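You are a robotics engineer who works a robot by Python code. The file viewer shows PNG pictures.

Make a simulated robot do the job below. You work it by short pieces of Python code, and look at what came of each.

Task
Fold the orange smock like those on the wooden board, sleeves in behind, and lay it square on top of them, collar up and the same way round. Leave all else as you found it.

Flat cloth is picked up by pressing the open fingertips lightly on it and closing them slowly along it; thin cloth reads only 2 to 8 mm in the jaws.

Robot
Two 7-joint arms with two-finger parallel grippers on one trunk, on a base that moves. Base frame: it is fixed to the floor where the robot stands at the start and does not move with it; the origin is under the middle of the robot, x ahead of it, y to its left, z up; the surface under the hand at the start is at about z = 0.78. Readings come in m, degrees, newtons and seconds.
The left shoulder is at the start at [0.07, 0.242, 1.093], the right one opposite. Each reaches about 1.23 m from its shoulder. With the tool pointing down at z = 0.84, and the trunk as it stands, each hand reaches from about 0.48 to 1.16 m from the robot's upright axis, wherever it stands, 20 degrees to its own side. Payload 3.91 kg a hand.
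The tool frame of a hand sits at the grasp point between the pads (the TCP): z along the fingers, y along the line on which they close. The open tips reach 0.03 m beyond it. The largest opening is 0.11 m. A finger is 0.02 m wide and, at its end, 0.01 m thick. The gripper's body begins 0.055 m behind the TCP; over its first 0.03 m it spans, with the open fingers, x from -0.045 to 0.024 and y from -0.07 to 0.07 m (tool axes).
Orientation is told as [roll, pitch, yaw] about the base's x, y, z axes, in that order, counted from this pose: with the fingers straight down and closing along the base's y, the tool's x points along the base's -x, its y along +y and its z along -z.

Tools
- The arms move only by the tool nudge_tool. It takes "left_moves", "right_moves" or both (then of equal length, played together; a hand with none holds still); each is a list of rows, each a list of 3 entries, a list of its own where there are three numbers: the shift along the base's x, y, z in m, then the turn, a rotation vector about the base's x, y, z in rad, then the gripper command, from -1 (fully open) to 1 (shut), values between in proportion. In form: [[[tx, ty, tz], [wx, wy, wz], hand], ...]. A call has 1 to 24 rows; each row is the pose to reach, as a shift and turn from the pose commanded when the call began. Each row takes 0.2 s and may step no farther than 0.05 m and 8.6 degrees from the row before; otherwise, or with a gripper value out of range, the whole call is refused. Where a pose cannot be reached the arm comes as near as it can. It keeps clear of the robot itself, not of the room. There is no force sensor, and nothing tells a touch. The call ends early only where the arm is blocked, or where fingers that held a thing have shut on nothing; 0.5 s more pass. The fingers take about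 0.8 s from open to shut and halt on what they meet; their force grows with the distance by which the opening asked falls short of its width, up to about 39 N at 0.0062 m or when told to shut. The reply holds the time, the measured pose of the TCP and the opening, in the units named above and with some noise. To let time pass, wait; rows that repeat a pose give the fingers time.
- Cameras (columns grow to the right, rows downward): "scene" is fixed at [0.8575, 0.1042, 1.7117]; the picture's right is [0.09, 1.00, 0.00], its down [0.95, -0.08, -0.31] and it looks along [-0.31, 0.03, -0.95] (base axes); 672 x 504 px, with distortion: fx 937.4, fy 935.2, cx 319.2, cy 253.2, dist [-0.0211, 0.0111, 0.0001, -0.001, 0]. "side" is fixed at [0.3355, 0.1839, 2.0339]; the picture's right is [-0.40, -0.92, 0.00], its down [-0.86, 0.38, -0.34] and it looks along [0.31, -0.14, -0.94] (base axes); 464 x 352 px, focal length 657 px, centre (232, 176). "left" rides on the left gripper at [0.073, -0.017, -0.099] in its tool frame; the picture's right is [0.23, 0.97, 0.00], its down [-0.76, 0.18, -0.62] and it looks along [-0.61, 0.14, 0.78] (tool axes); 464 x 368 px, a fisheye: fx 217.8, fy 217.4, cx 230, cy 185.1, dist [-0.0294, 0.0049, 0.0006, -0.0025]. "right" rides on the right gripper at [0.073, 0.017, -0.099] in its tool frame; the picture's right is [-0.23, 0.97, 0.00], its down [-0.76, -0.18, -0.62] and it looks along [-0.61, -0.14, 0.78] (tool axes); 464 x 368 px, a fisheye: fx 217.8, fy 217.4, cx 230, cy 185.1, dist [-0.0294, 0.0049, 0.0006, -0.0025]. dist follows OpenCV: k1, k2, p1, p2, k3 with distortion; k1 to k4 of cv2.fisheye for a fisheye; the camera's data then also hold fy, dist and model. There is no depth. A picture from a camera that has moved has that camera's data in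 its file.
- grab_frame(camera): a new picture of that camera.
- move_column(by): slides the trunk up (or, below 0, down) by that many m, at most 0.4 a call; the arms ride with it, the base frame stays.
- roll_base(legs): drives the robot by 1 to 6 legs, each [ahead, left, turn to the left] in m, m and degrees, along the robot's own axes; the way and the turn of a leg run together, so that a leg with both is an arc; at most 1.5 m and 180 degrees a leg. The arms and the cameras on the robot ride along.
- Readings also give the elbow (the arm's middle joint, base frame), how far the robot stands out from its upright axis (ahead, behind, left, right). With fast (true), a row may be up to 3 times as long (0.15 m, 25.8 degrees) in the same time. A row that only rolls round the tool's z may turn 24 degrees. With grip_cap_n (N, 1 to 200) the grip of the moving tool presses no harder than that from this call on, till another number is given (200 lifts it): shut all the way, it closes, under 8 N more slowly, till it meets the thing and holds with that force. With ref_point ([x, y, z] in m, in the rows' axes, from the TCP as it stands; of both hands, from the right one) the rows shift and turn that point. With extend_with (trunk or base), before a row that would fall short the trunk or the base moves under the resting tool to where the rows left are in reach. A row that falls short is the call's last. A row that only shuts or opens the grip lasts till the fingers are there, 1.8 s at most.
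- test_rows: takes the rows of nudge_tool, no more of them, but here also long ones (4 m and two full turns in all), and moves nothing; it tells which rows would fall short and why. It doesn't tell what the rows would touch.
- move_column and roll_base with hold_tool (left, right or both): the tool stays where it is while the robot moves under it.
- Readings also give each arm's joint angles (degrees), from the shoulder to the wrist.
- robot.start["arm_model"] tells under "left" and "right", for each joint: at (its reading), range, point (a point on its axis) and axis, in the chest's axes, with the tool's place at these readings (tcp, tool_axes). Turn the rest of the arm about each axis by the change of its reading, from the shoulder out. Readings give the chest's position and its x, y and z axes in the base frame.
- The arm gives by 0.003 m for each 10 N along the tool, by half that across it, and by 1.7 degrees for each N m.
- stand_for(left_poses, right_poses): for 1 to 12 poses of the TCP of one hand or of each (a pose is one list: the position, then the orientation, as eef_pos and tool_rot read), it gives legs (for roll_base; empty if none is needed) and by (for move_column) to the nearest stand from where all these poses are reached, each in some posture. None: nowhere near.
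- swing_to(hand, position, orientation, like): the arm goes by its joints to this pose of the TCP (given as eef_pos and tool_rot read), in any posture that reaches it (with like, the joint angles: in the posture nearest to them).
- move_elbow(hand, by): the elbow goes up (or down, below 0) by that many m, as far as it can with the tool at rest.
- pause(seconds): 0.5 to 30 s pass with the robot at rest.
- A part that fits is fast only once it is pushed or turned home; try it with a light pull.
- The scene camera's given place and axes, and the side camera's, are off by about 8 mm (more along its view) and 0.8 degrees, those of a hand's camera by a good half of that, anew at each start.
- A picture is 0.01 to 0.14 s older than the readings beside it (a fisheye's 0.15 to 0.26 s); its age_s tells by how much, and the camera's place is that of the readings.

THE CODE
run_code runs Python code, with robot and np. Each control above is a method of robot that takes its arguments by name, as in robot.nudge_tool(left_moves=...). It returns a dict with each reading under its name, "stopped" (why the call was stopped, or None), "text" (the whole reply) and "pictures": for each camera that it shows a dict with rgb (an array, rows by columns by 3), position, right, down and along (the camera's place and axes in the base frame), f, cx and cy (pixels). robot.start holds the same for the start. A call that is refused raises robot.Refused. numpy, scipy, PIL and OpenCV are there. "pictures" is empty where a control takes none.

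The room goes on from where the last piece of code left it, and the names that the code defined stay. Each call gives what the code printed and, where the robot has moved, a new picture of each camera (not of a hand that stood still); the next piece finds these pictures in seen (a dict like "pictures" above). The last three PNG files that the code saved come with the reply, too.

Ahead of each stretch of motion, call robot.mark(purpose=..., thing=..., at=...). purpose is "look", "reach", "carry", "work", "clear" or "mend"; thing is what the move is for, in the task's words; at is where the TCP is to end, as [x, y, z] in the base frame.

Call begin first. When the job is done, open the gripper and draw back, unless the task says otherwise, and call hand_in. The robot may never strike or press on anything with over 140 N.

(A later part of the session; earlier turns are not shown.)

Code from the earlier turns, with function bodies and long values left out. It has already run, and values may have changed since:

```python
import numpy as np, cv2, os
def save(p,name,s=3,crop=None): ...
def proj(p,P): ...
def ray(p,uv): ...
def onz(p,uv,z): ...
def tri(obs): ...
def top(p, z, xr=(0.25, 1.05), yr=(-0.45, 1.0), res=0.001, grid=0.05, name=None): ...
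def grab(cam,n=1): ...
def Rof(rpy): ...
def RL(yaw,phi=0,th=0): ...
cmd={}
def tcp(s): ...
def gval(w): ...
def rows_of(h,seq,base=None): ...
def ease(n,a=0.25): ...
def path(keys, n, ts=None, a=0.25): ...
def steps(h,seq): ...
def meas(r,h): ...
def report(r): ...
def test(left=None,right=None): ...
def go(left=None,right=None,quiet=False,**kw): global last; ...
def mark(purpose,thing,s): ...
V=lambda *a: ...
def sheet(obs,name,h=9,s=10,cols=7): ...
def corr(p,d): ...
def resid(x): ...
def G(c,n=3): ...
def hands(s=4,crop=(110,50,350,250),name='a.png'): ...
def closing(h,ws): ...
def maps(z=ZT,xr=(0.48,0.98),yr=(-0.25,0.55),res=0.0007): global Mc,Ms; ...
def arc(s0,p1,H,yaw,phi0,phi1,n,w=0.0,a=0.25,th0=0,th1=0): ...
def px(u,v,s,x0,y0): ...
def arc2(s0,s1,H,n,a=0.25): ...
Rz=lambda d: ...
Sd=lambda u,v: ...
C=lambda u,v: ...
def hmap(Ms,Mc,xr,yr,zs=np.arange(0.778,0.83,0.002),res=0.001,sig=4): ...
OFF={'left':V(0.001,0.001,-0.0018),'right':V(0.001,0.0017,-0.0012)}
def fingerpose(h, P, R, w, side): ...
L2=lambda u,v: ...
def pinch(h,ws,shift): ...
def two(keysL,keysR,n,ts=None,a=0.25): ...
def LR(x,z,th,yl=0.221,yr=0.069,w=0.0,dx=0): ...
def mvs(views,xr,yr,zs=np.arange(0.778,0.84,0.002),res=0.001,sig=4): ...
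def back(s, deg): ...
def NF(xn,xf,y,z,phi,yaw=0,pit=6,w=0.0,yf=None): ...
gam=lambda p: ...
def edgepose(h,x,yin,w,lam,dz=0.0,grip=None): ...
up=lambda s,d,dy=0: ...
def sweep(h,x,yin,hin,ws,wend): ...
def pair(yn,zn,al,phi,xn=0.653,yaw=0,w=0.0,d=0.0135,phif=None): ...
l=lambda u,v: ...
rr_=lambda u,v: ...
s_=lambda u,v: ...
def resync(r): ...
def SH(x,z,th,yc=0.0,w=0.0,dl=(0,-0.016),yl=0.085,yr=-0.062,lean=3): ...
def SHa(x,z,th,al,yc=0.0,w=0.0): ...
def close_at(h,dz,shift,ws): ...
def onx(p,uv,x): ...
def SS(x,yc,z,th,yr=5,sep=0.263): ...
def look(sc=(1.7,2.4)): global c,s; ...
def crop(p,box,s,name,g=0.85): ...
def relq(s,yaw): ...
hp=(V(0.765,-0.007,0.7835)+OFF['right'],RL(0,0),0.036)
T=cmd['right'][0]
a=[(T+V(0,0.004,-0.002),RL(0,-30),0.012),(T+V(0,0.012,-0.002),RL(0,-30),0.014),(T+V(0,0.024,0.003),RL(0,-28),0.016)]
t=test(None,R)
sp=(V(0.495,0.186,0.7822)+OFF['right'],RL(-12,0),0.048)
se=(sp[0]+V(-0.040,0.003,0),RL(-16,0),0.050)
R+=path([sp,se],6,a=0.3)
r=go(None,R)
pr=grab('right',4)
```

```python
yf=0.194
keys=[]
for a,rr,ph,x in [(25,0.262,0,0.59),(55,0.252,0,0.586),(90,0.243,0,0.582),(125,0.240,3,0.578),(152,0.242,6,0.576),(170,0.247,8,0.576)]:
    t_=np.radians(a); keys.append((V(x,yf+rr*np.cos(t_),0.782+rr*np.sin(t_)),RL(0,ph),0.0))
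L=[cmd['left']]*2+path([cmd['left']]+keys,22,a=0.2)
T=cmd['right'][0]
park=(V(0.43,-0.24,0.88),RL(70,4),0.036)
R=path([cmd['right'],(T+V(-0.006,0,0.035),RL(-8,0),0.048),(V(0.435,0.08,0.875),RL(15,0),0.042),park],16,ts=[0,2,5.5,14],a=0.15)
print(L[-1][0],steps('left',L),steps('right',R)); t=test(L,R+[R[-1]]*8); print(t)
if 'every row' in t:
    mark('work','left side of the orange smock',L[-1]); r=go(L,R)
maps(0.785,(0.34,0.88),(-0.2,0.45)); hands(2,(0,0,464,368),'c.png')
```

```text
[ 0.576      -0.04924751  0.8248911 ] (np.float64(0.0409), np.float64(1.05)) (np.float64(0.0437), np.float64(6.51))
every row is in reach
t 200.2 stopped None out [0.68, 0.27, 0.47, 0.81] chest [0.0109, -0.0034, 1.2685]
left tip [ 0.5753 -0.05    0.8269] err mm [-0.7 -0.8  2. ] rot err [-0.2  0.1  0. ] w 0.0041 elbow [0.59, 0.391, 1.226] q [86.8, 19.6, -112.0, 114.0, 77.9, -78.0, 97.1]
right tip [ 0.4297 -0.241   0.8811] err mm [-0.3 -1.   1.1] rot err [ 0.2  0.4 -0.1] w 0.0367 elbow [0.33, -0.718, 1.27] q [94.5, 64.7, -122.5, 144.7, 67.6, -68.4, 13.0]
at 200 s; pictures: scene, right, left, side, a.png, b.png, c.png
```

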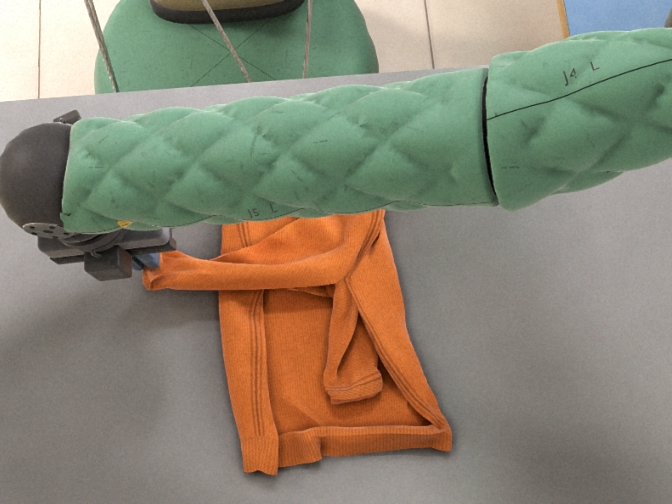

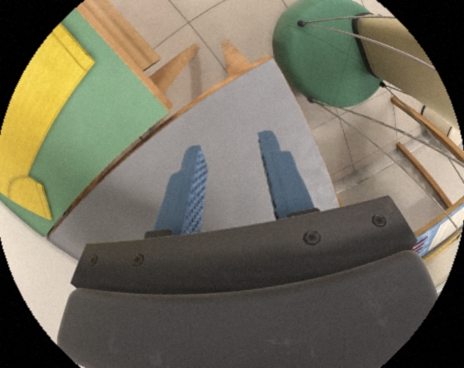

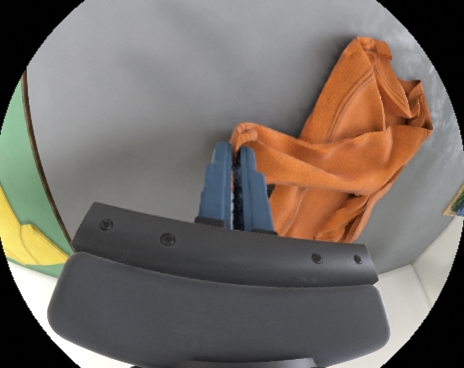

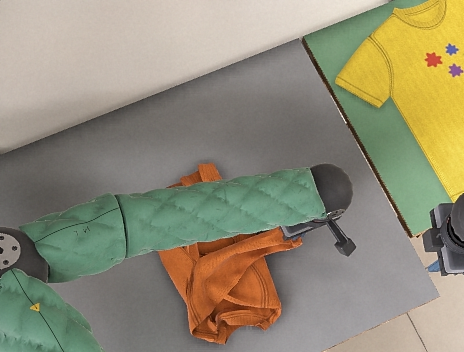

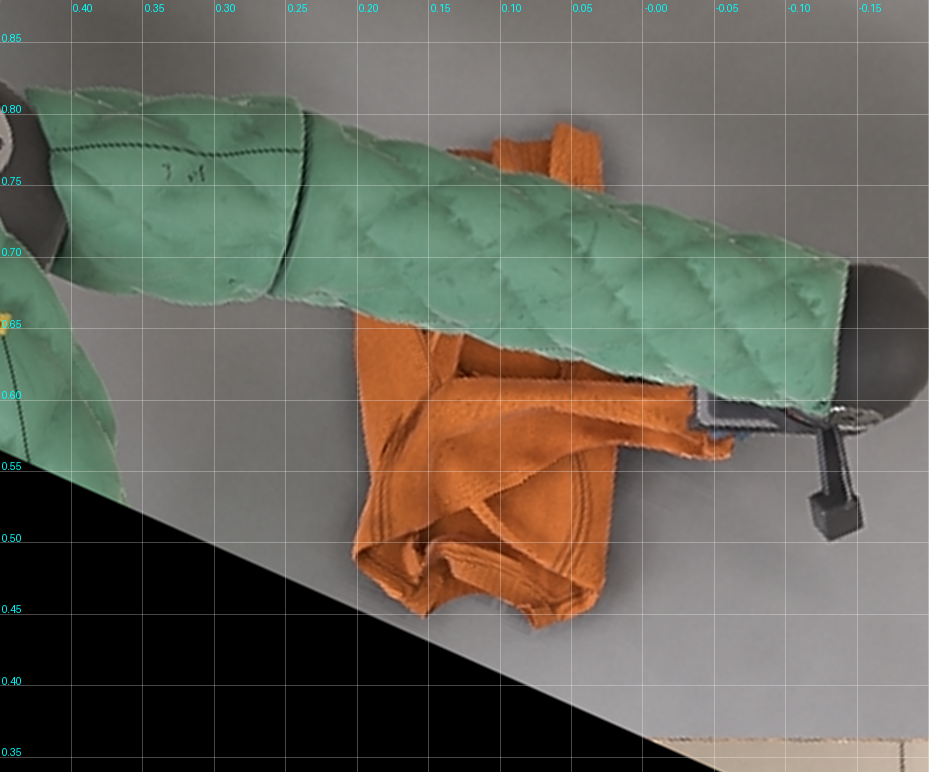

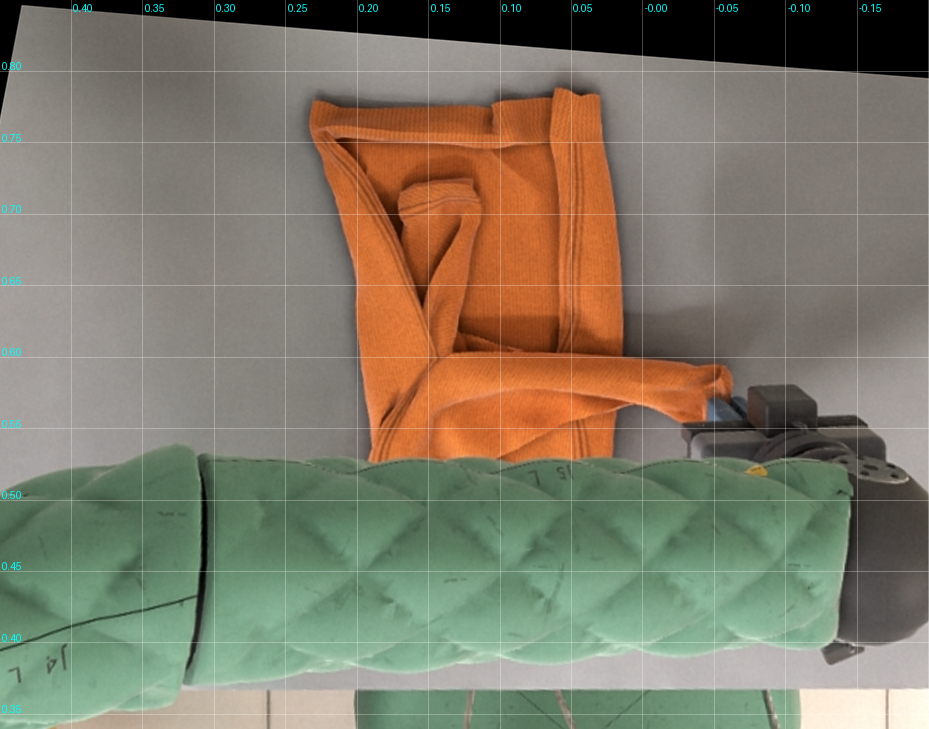

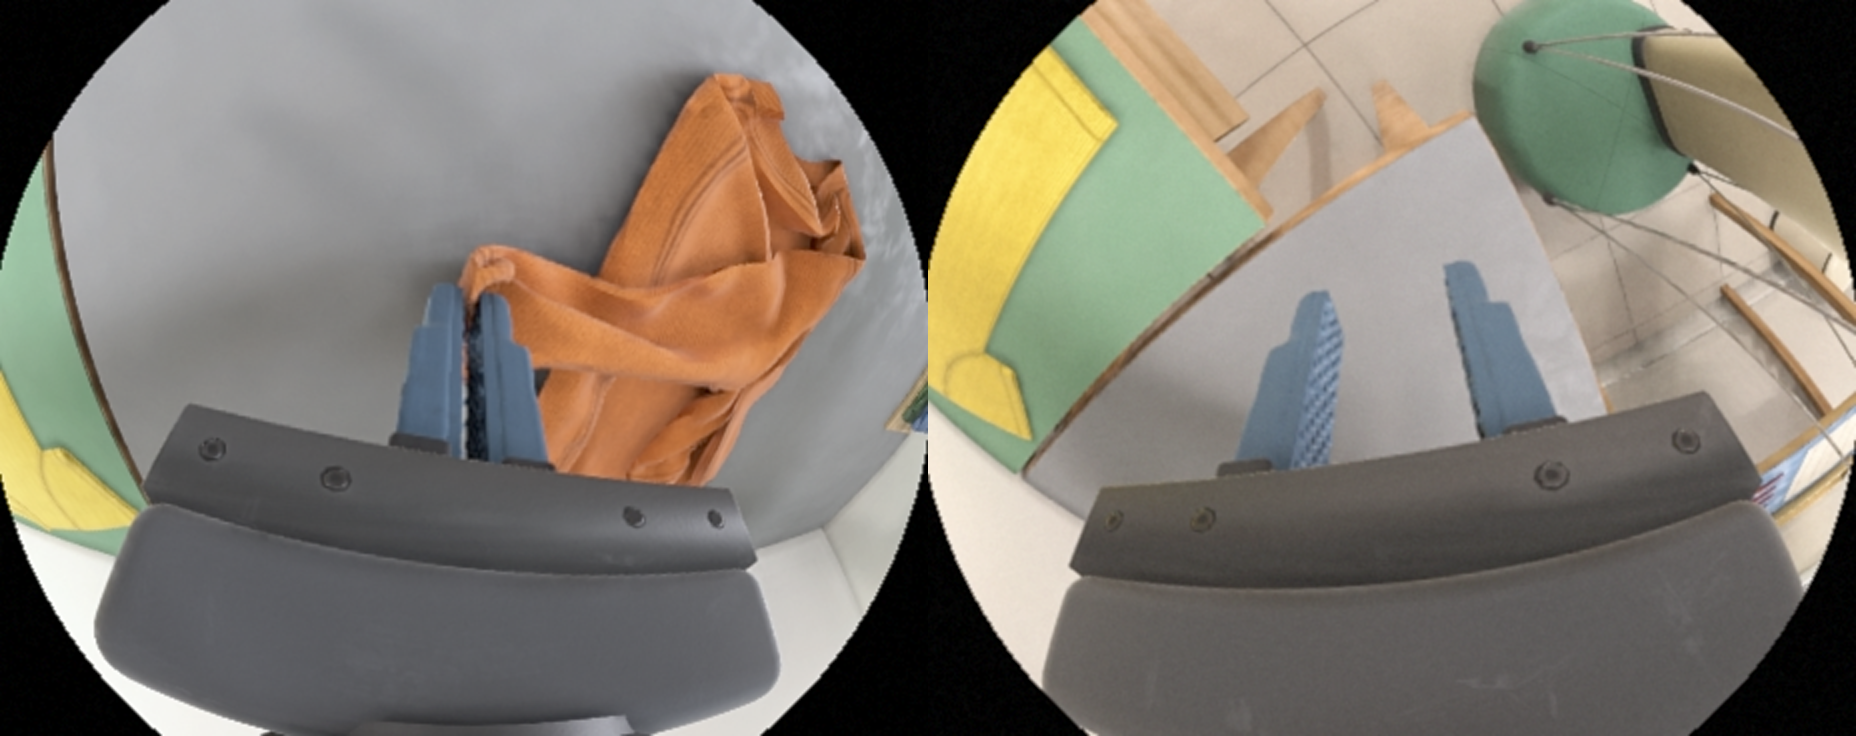

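```python
s1=(V(0.578,-0.060,0.818),RL(0,8),0.0)
L=path([cmd['left'],s1],2,a=0.4)
k=[s1,(V(0.594,-0.033,0.862),RL(-20,4),0.0),(V(0.632,0.024,0.88),RL(-41,0),0.0),(V(0.676,0.066,0.85),RL(-62,0,6),0.0),(V(0.710,0.084,0.798),RL(-82,0,14),0.0)]
L+=path(k,14,ts=[0,1,2,3,4],a=0.2)
print(steps('left',L))
mark('work','left sleeve of the orange smock',L[-1]); r=go(L,None)
maps(0.785,(0.34,0.88),(-0.2,0.45)); hands(2,(0,0,464,368),'c.png')
```

```text
(np.float64(0.027), np.float64(7.38))
t 203.9 stopped None out [0.83, 0.27, 0.59, 0.81] chest [0.0112, -0.0022, 1.2685]
left tip [0.7091 0.0827 0.7999] err mm [-0.9 -1.3  1.9] rot err [-0.3 -0.2  0. ] w 0.0041 elbow [0.546, 0.497, 1.217] q [85.3, 31.7, -110.9, 97.3, 95.6, -72.6, -18.6]
right tip [ 0.4295 -0.241   0.8811] err mm [-0.5 -1.   1.1] rot err [ 0.2  0.3 -0.1] w 0.0367 elbow [0.329, -0.719, 1.271] q [94.9, 64.8, -122.9, 144.8, 67.6, -68.2, 12.9]
at 204 s; pictures: scene, left, side, a.png, b.png, c.png
```

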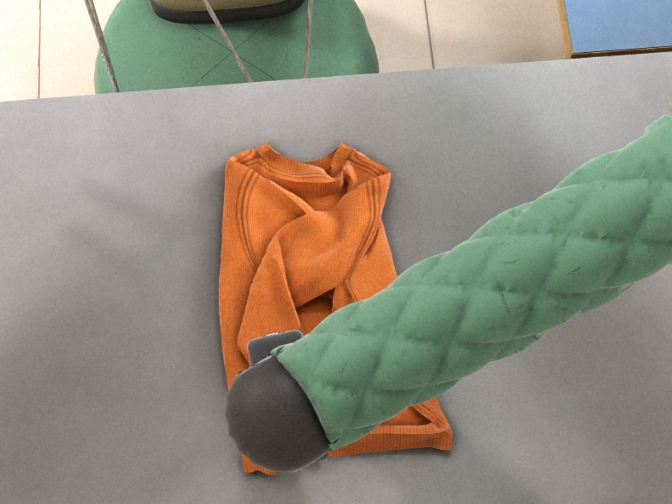

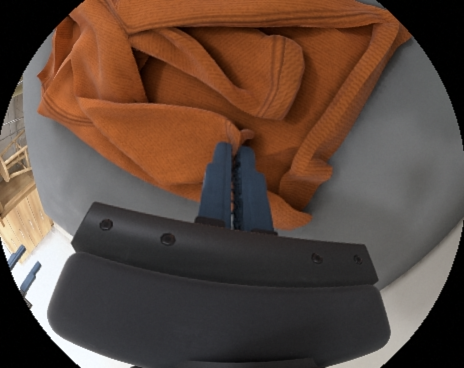

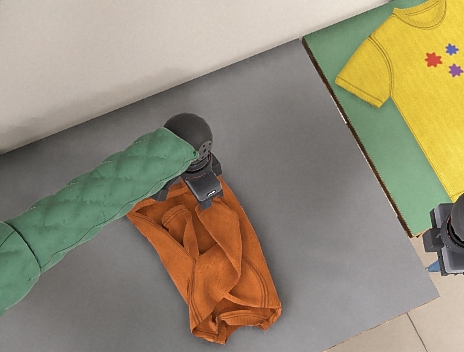

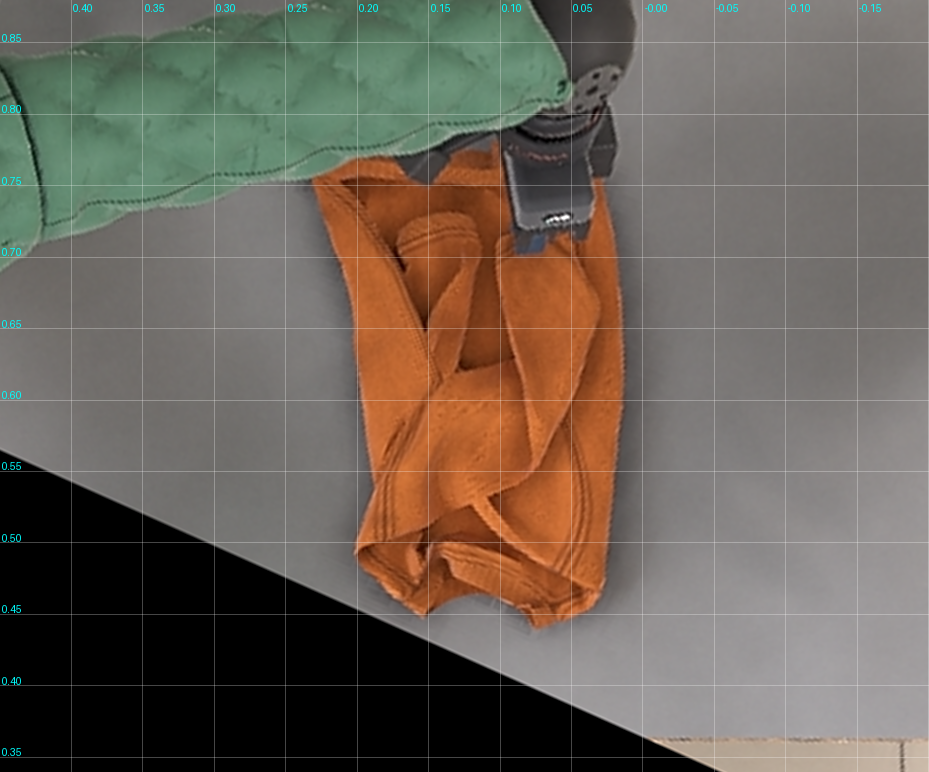

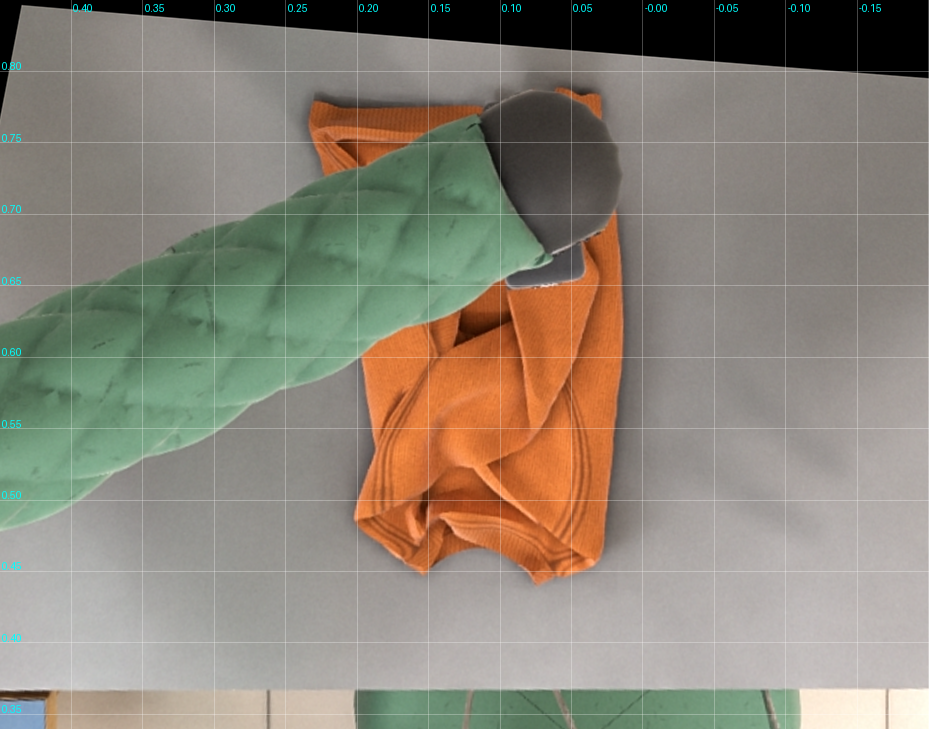

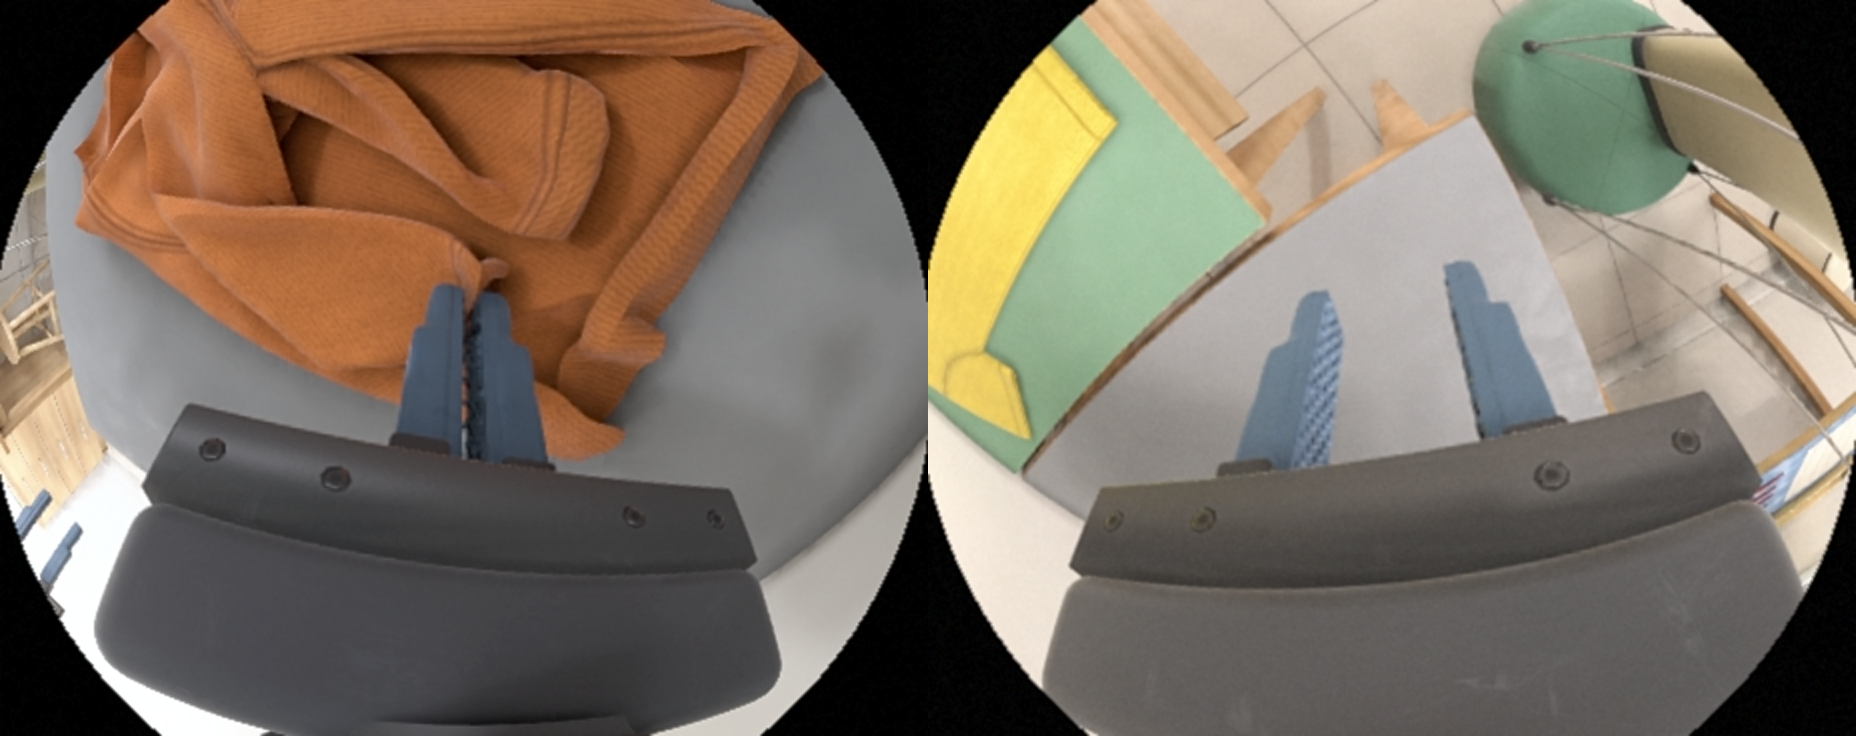

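```python
a1=(V(0.719,0.093,0.794),RL(-78,0,14),0.0); a2=(V(0.722,0.094,0.791),RL(-78,0,14),0.018); a3=(V(0.729,0.095,0.798),RL(-76,0,12),0.022)
hp=(V(0.764,0.229,0.7835)+OFF['left'],RL(0,0),0.036)
L=[a1,a2,a3]+path([a3,(V(0.738,0.107,0.84),RL(-59,0,8),0.03),(V(0.755,0.18,0.855),RL(-27,0,3),0.036),up(hp,0.04)],13,ts=[0,3,8,12],a=0.15)
print(steps('left',L))
mark('reach','left hem corner of the orange smock',L[-1]); r=go(L,None)
maps(0.785,(0.34,0.88),(-0.2,0.45)); pl=grab('left',4); crop(pl,(60,30,350,230),5,'c.png');
```

```text
(np.float64(0.0186), np.float64(7.09))
t 207.6 stopped None out [0.83, 0.27, 0.69, 0.81] chest [0.0107, -0.0009, 1.2668]
left tip [0.7642 0.229  0.8233] err mm [-0.8 -1.   1.6] rot err [ 0.  -0.2  0. ] w 0.0343 elbow [0.481, 0.595, 1.256] q [90.5, 44.2, -114.8, 101.2, 84.8, -65.7, 58.1]
right tip [ 0.4295 -0.2407  0.881 ] err mm [-0.5 -0.7  1. ] rot err [ 0.2  0.4 -0.1] w 0.0367 elbow [0.328, -0.719, 1.269] q [94.8, 65.0, -122.7, 144.8, 67.8, -68.3, 12.7]
at 208 s; pictures: scene, left, side, a.png, b.png, c.png
```

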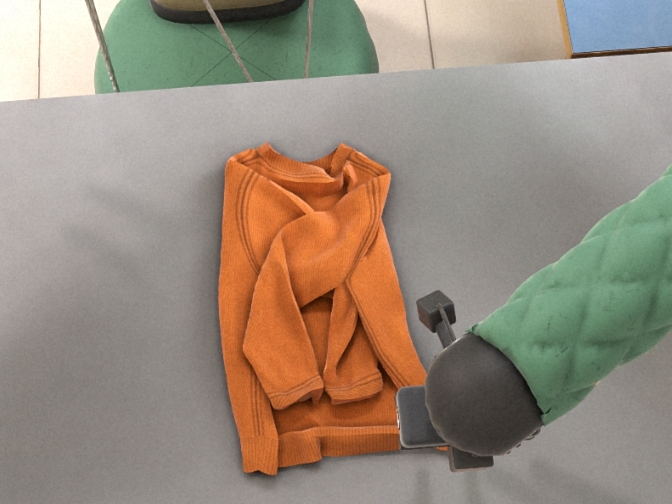

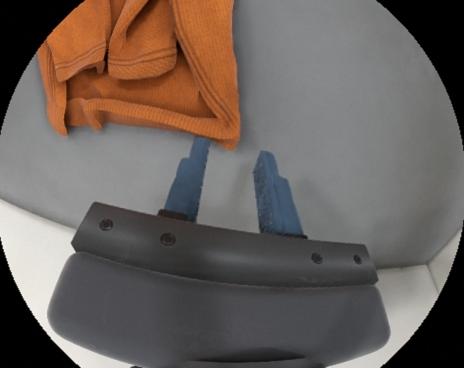

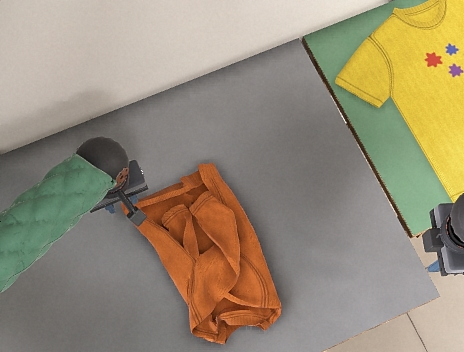

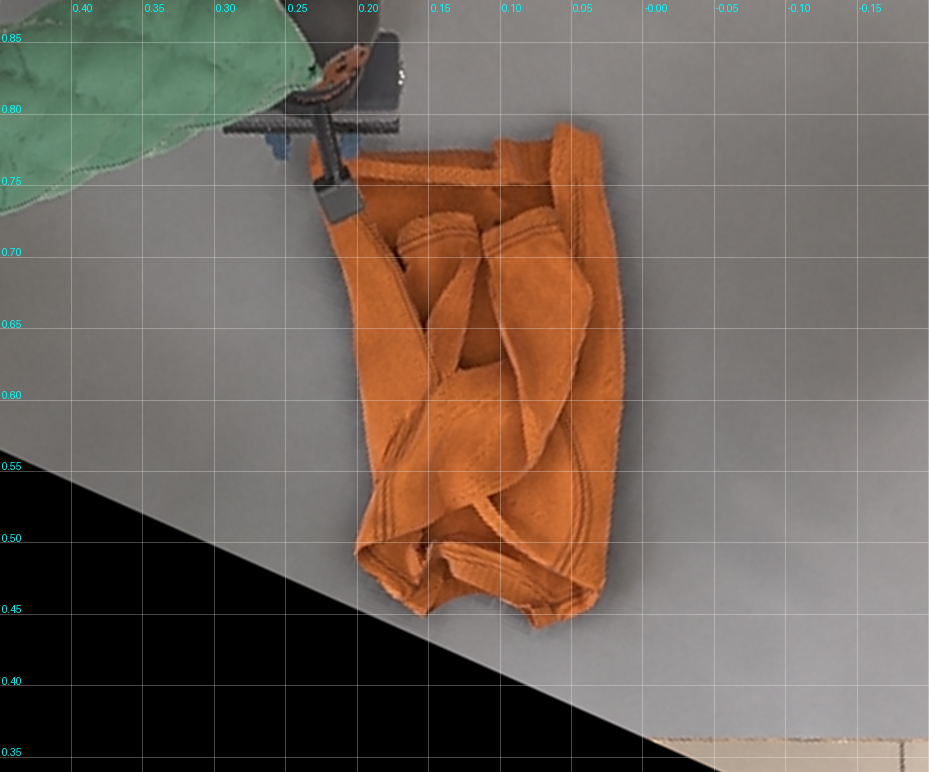

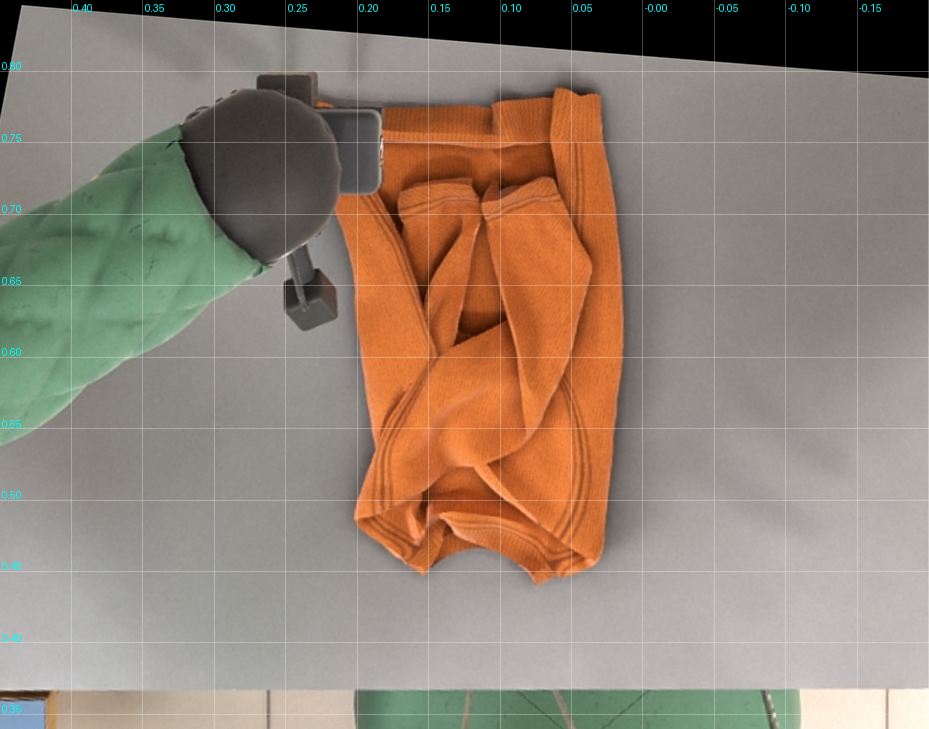

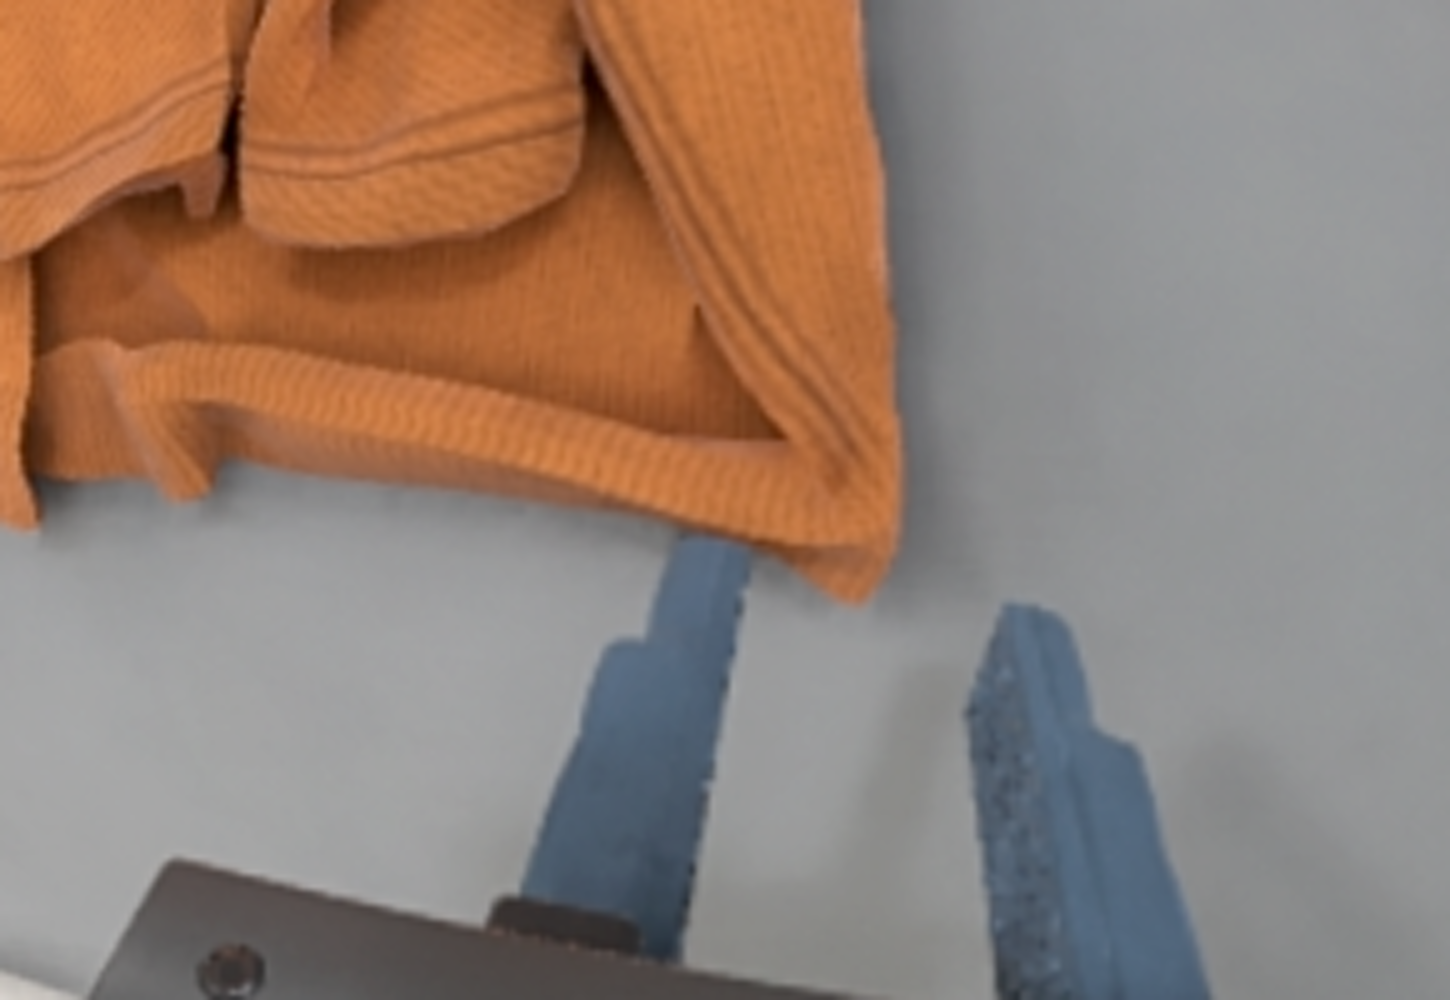

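```python
hp=(V(0.763,0.226,0.7832)+OFF['left'],RL(0,0),0.036)
L=path([cmd['left'],hp],4)
L+=[(hp[0]+V(0,-0.008*(0.036-w)/0.036,0),hp[1],w) for w in (0.028,0.020,0.012,0.005,0.0)]
L+=[up(L[-1],0.0005)]
mark('reach','left hem corner of the orange smock',L[-1]); r=go(L,None)
if r['left_grip_width']>0.0015:
    k=[(V(0.768,0.206,0.803),RL(0,8),0.0),(V(0.773,0.185,0.803),RL(0,20),0.0),(V(0.776,0.169,0.792),RL(0,30),0.0)]
    L=path([cmd['left']]+k,7,a=0.25); print(steps('left',L))
    mark('work','left hem corner of the orange smock',L[-1]); r=go(L,None)
maps(0.785,(0.34,0.88),(-0.2,0.45)); pl=grab('left',4); crop(pl,(60,10,350,210),5,'c.png');
```

```text
t 209.9 stopped None out [0.83, 0.27, 0.68, 0.8] chest [0.0107, -0.0011, 1.268]
left tip [0.7626 0.2184 0.7838] err mm [-1.4 -0.6  1.9] rot err [ 0.1  0.1 -0.1] w 0.0034 elbow [0.493, 0.58, 1.238] q [88.0, 42.1, -115.8, 99.1, 83.3, -63.3, 58.9]
right tip [ 0.4295 -0.2408  0.8809] err mm [-0.5 -0.8  0.9] rot err [ 0.2  0.4 -0.1] w 0.0367 elbow [0.329, -0.719, 1.272] q [95.1, 64.8, -123.2, 144.7, 67.7, -68.0, 12.8]
(np.float64(0.0164), np.float64(5.31))
t 211.8 stopped None out [0.83, 0.27, 0.53, 0.81] chest [0.0117, -0.0027, 1.2714]
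left tip [0.7751 0.1683 0.794 ] err mm [-0.9 -0.7  2. ] rot err [ 0.3 -0.1  0. ] w 0.0032 elbow [0.576, 0.436, 1.261] q [91.0, 24.3, -123.0, 92.7, 78.1, -85.7, 72.2]
right tip [ 0.429  -0.241   0.8813] err mm [-1.  -1.   1.3] rot err [ 0.2  0.4 -0.1] w 0.0367 elbow [0.331, -0.718, 1.274] q [94.8, 64.6, -123.3, 144.7, 67.2, -68.0, 13.2]
at 212 s; pictures: scene, left, side, a.png, b.png, c.png
```

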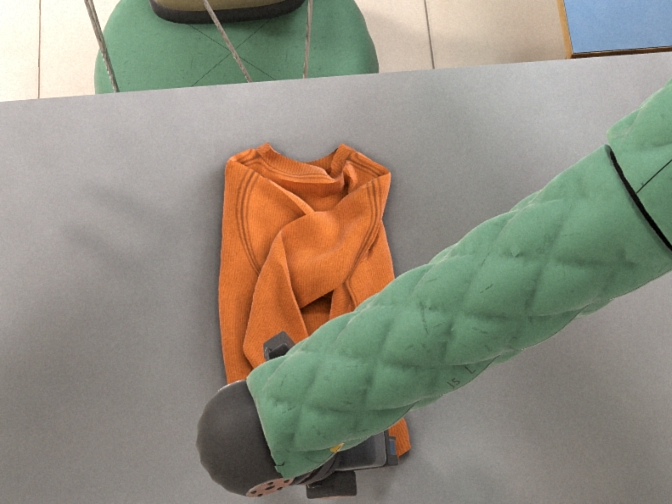

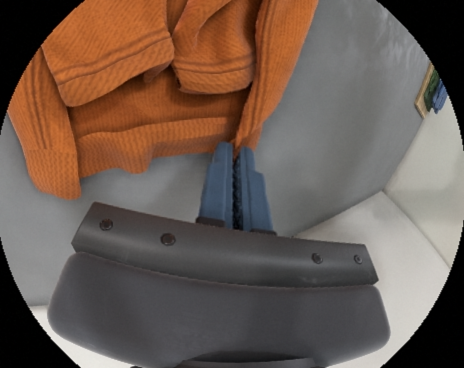

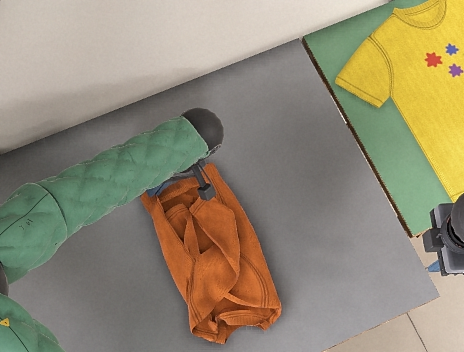

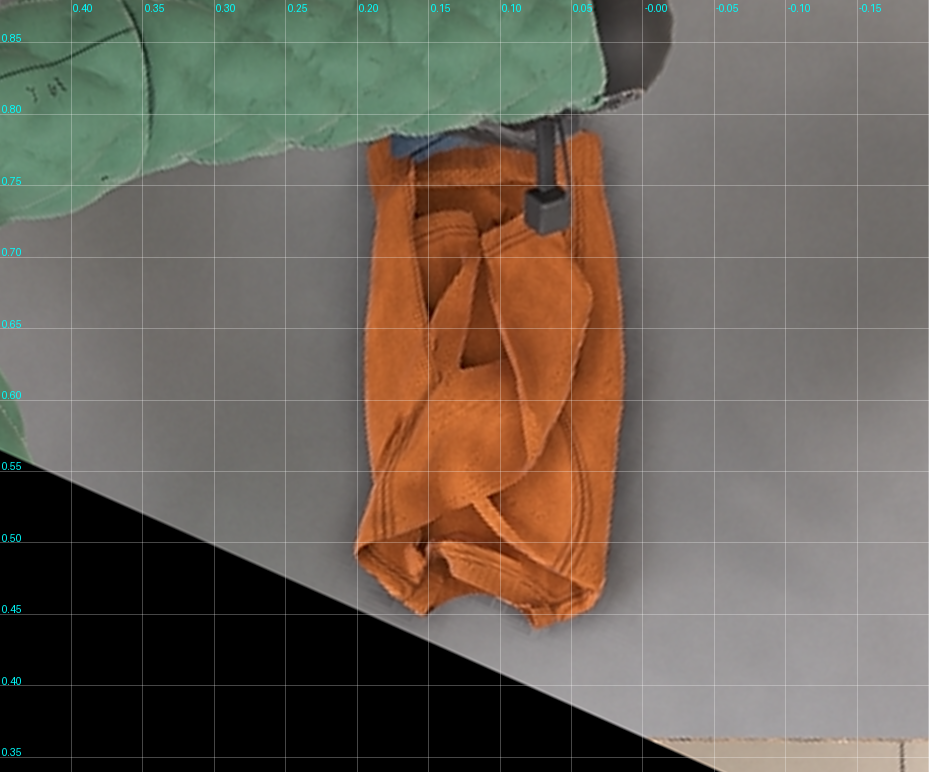

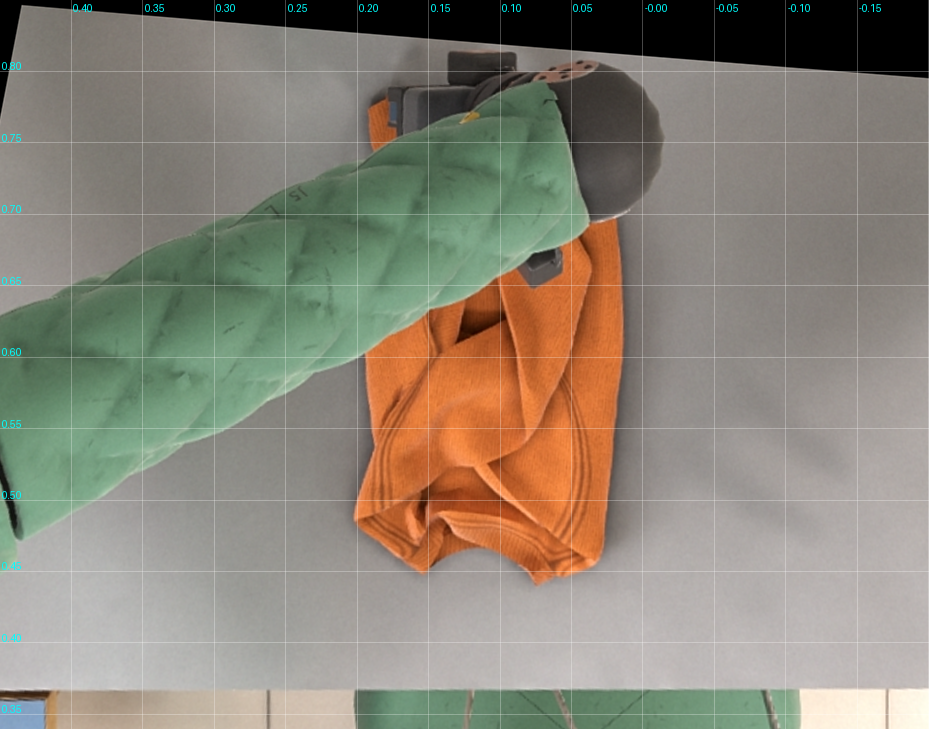

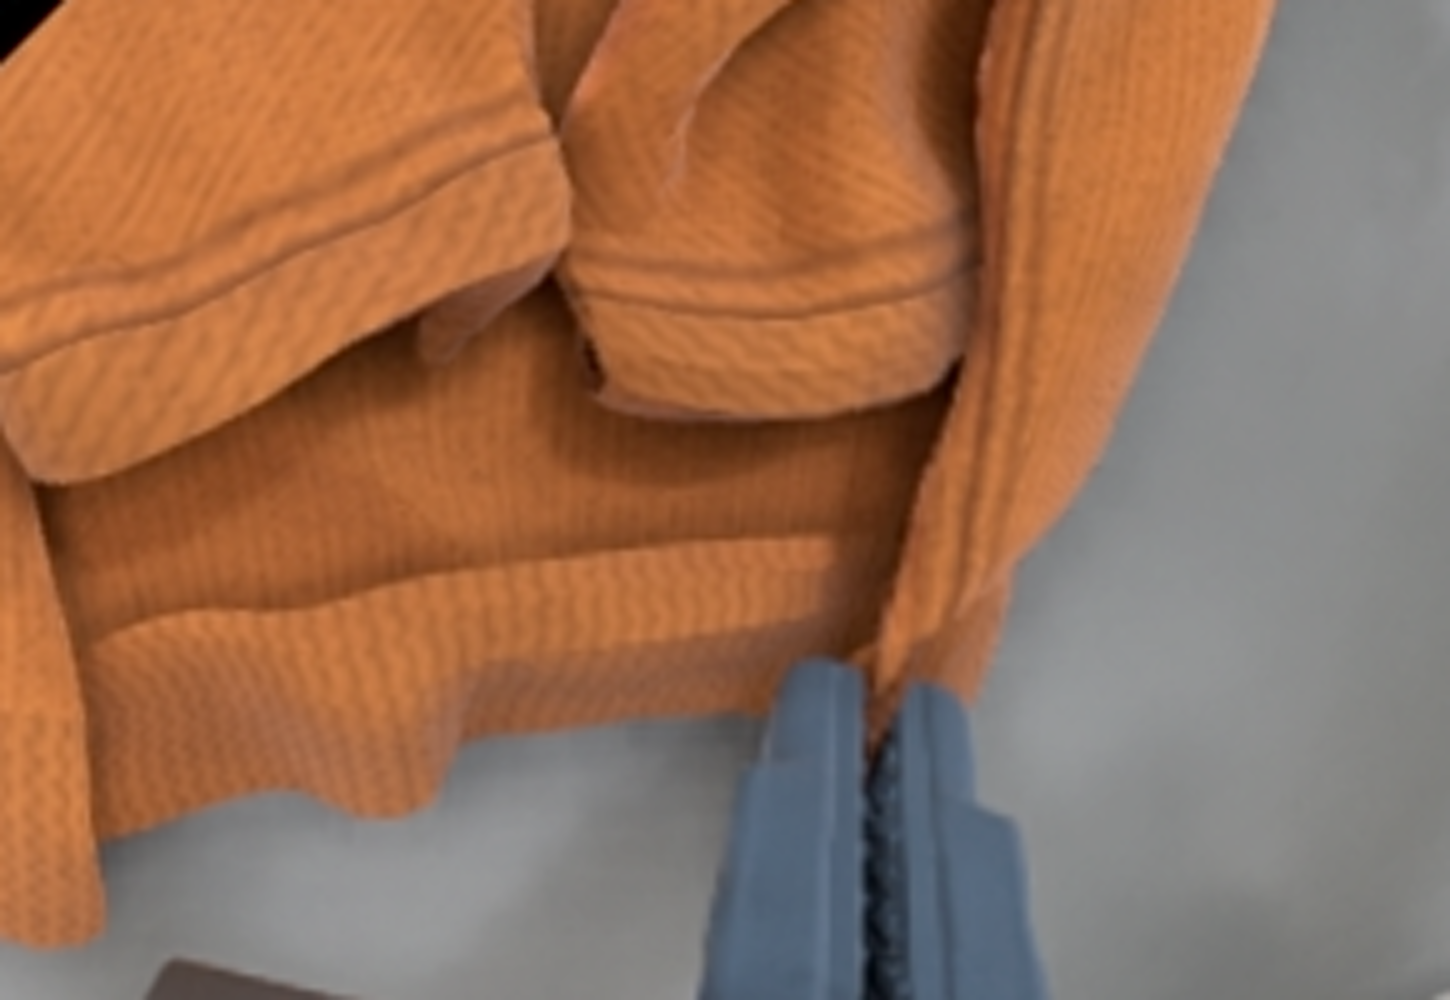

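```python
T=cmd['left'][0]
a=[(T+V(0,-0.003,-0.001),RL(0,30),0.012),(T+V(0,-0.009,0.001),RL(0,30),0.015),(T+V(0,-0.017,0.009),RL(-2,28),0.017)]
aL=(V(0.488,0.186,0.83),RL(-90,-3,-4),0.046); aR=(V(0.462,0.040,0.83),RL(90,3,-4),0.046)
L=a+path([a[-1],(V(0.76,0.15,0.85),RL(-19,21),0.025),(V(0.62,0.18,0.885),RL(-55,8),0.04),aL],17,ts=[0,2.5,7.5,12.5],a=0.15)
R=[cmd['right']]*8+path([cmd['right'],(V(0.45,-0.08,0.875),RL(82,3,-1),0.042),aR],12,a=0.25)
print(steps('left',L),steps('right',R)); t=test(L,R); print(t)
if 'every row' in t:
    mark('reach','shoulders of the orange smock',L[-1]); r=go(L,R)
maps(0.785,(0.34,0.88),(-0.2,0.45)); hands(3,(60,20,400,260),'c.png')
```

```text
(np.float64(0.0297), np.float64(6.36)) (np.float64(0.0302), np.float64(2.26))
every row is in reach
t 216.9 stopped None out [0.68, 0.27, 0.74, 0.51] chest [0.0109, 0.0025, 1.2659]
left tip [0.4877 0.1856 0.8324] err mm [-0.3 -0.4  2.4] rot err [-0.  -0.1 -0.1] w 0.0462 elbow [0.429, 0.649, 1.2649] q [93.2, 51.8, -125.1, 137.5, 61.0, -64.2, 1.8]
right tip [0.4605 0.0393 0.8312] err mm [-1.5 -0.7  1.2] rot err [ 0.1  0.3 -0.2] w 0.0456 elbow [0.579, -0.424, 1.223] q [87.0, 23.1, -115.9, 130.9, 64.0, -70.5, 23.5]
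at 217 s; pictures: scene, right, left, side, a.png, b.png
```

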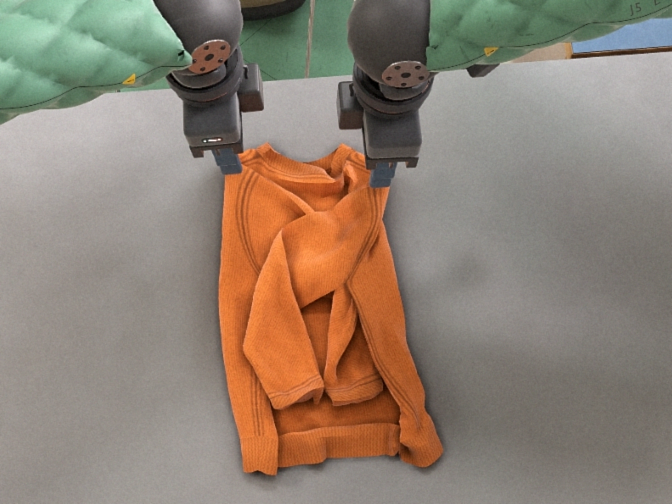

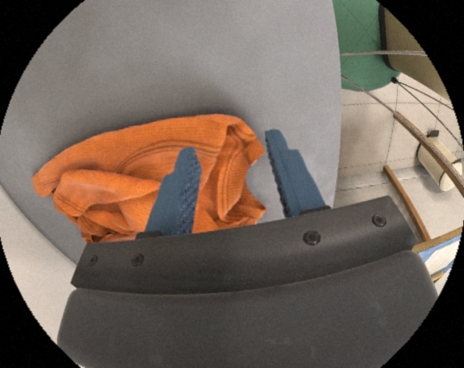

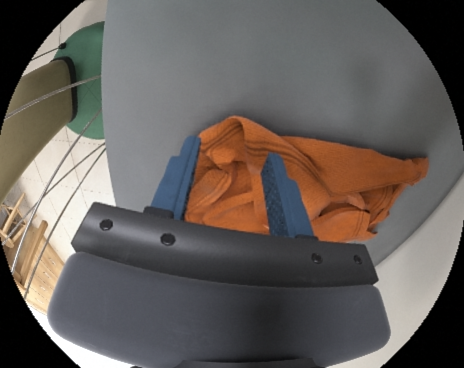

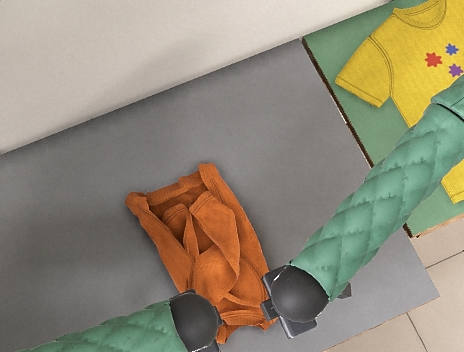

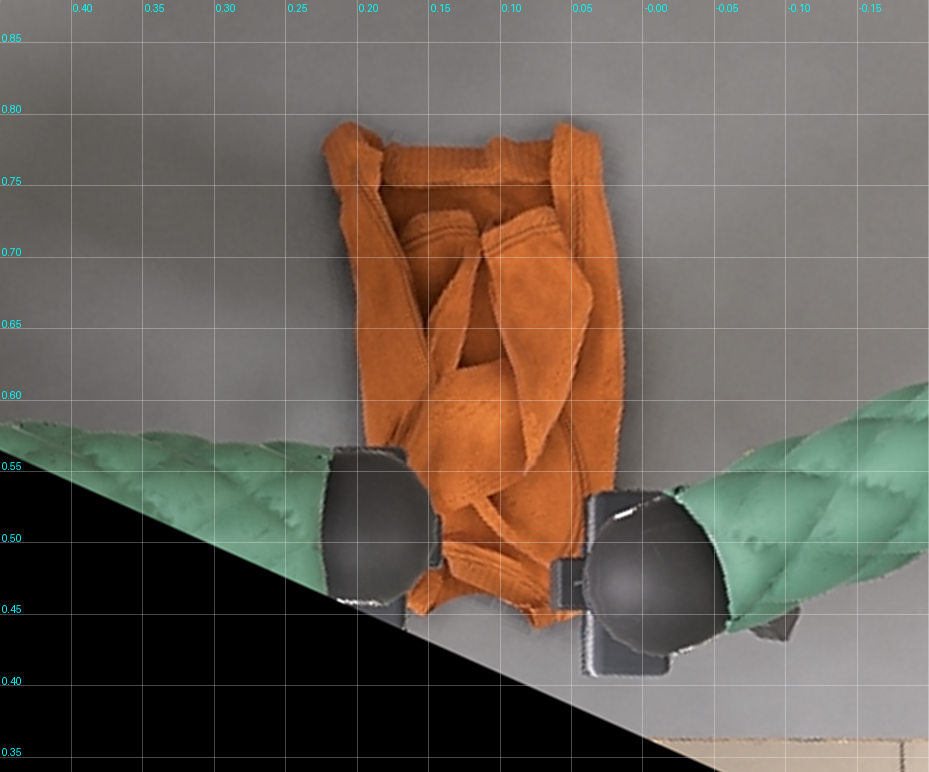

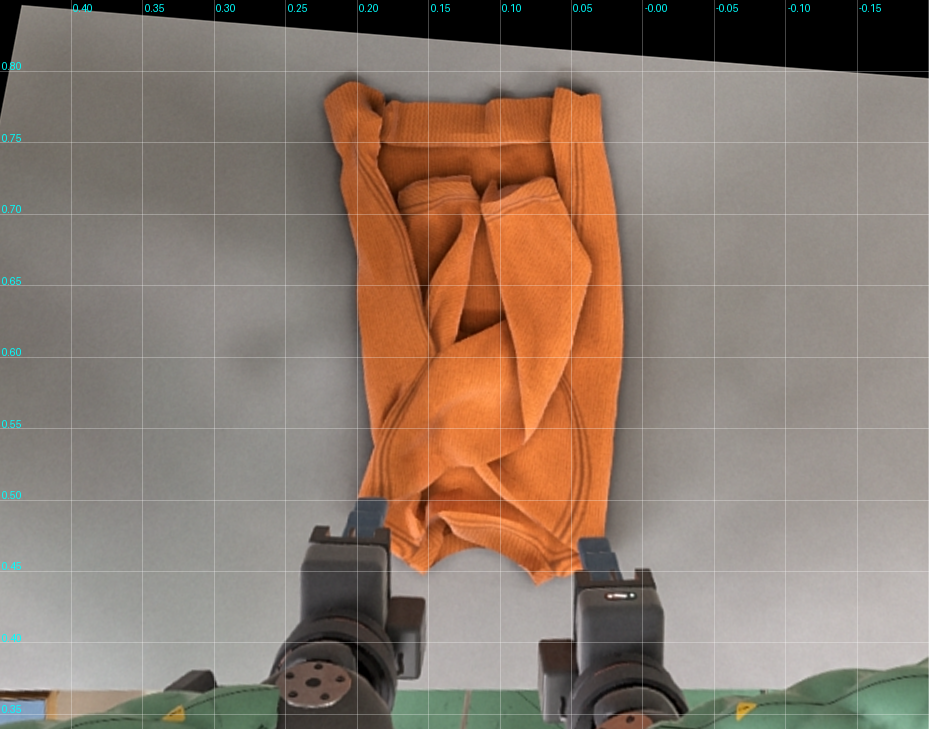

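```python
c=G('scene',6); s=G('side',6)
crop(c,(220,330,470,490),6,'a.png'); crop(s,(110,150,260,260),9,'b.png'); hands(4,(130,90,440,250),'c.png')
```

```text
at 217 s; pictures: a.png, b.png
```

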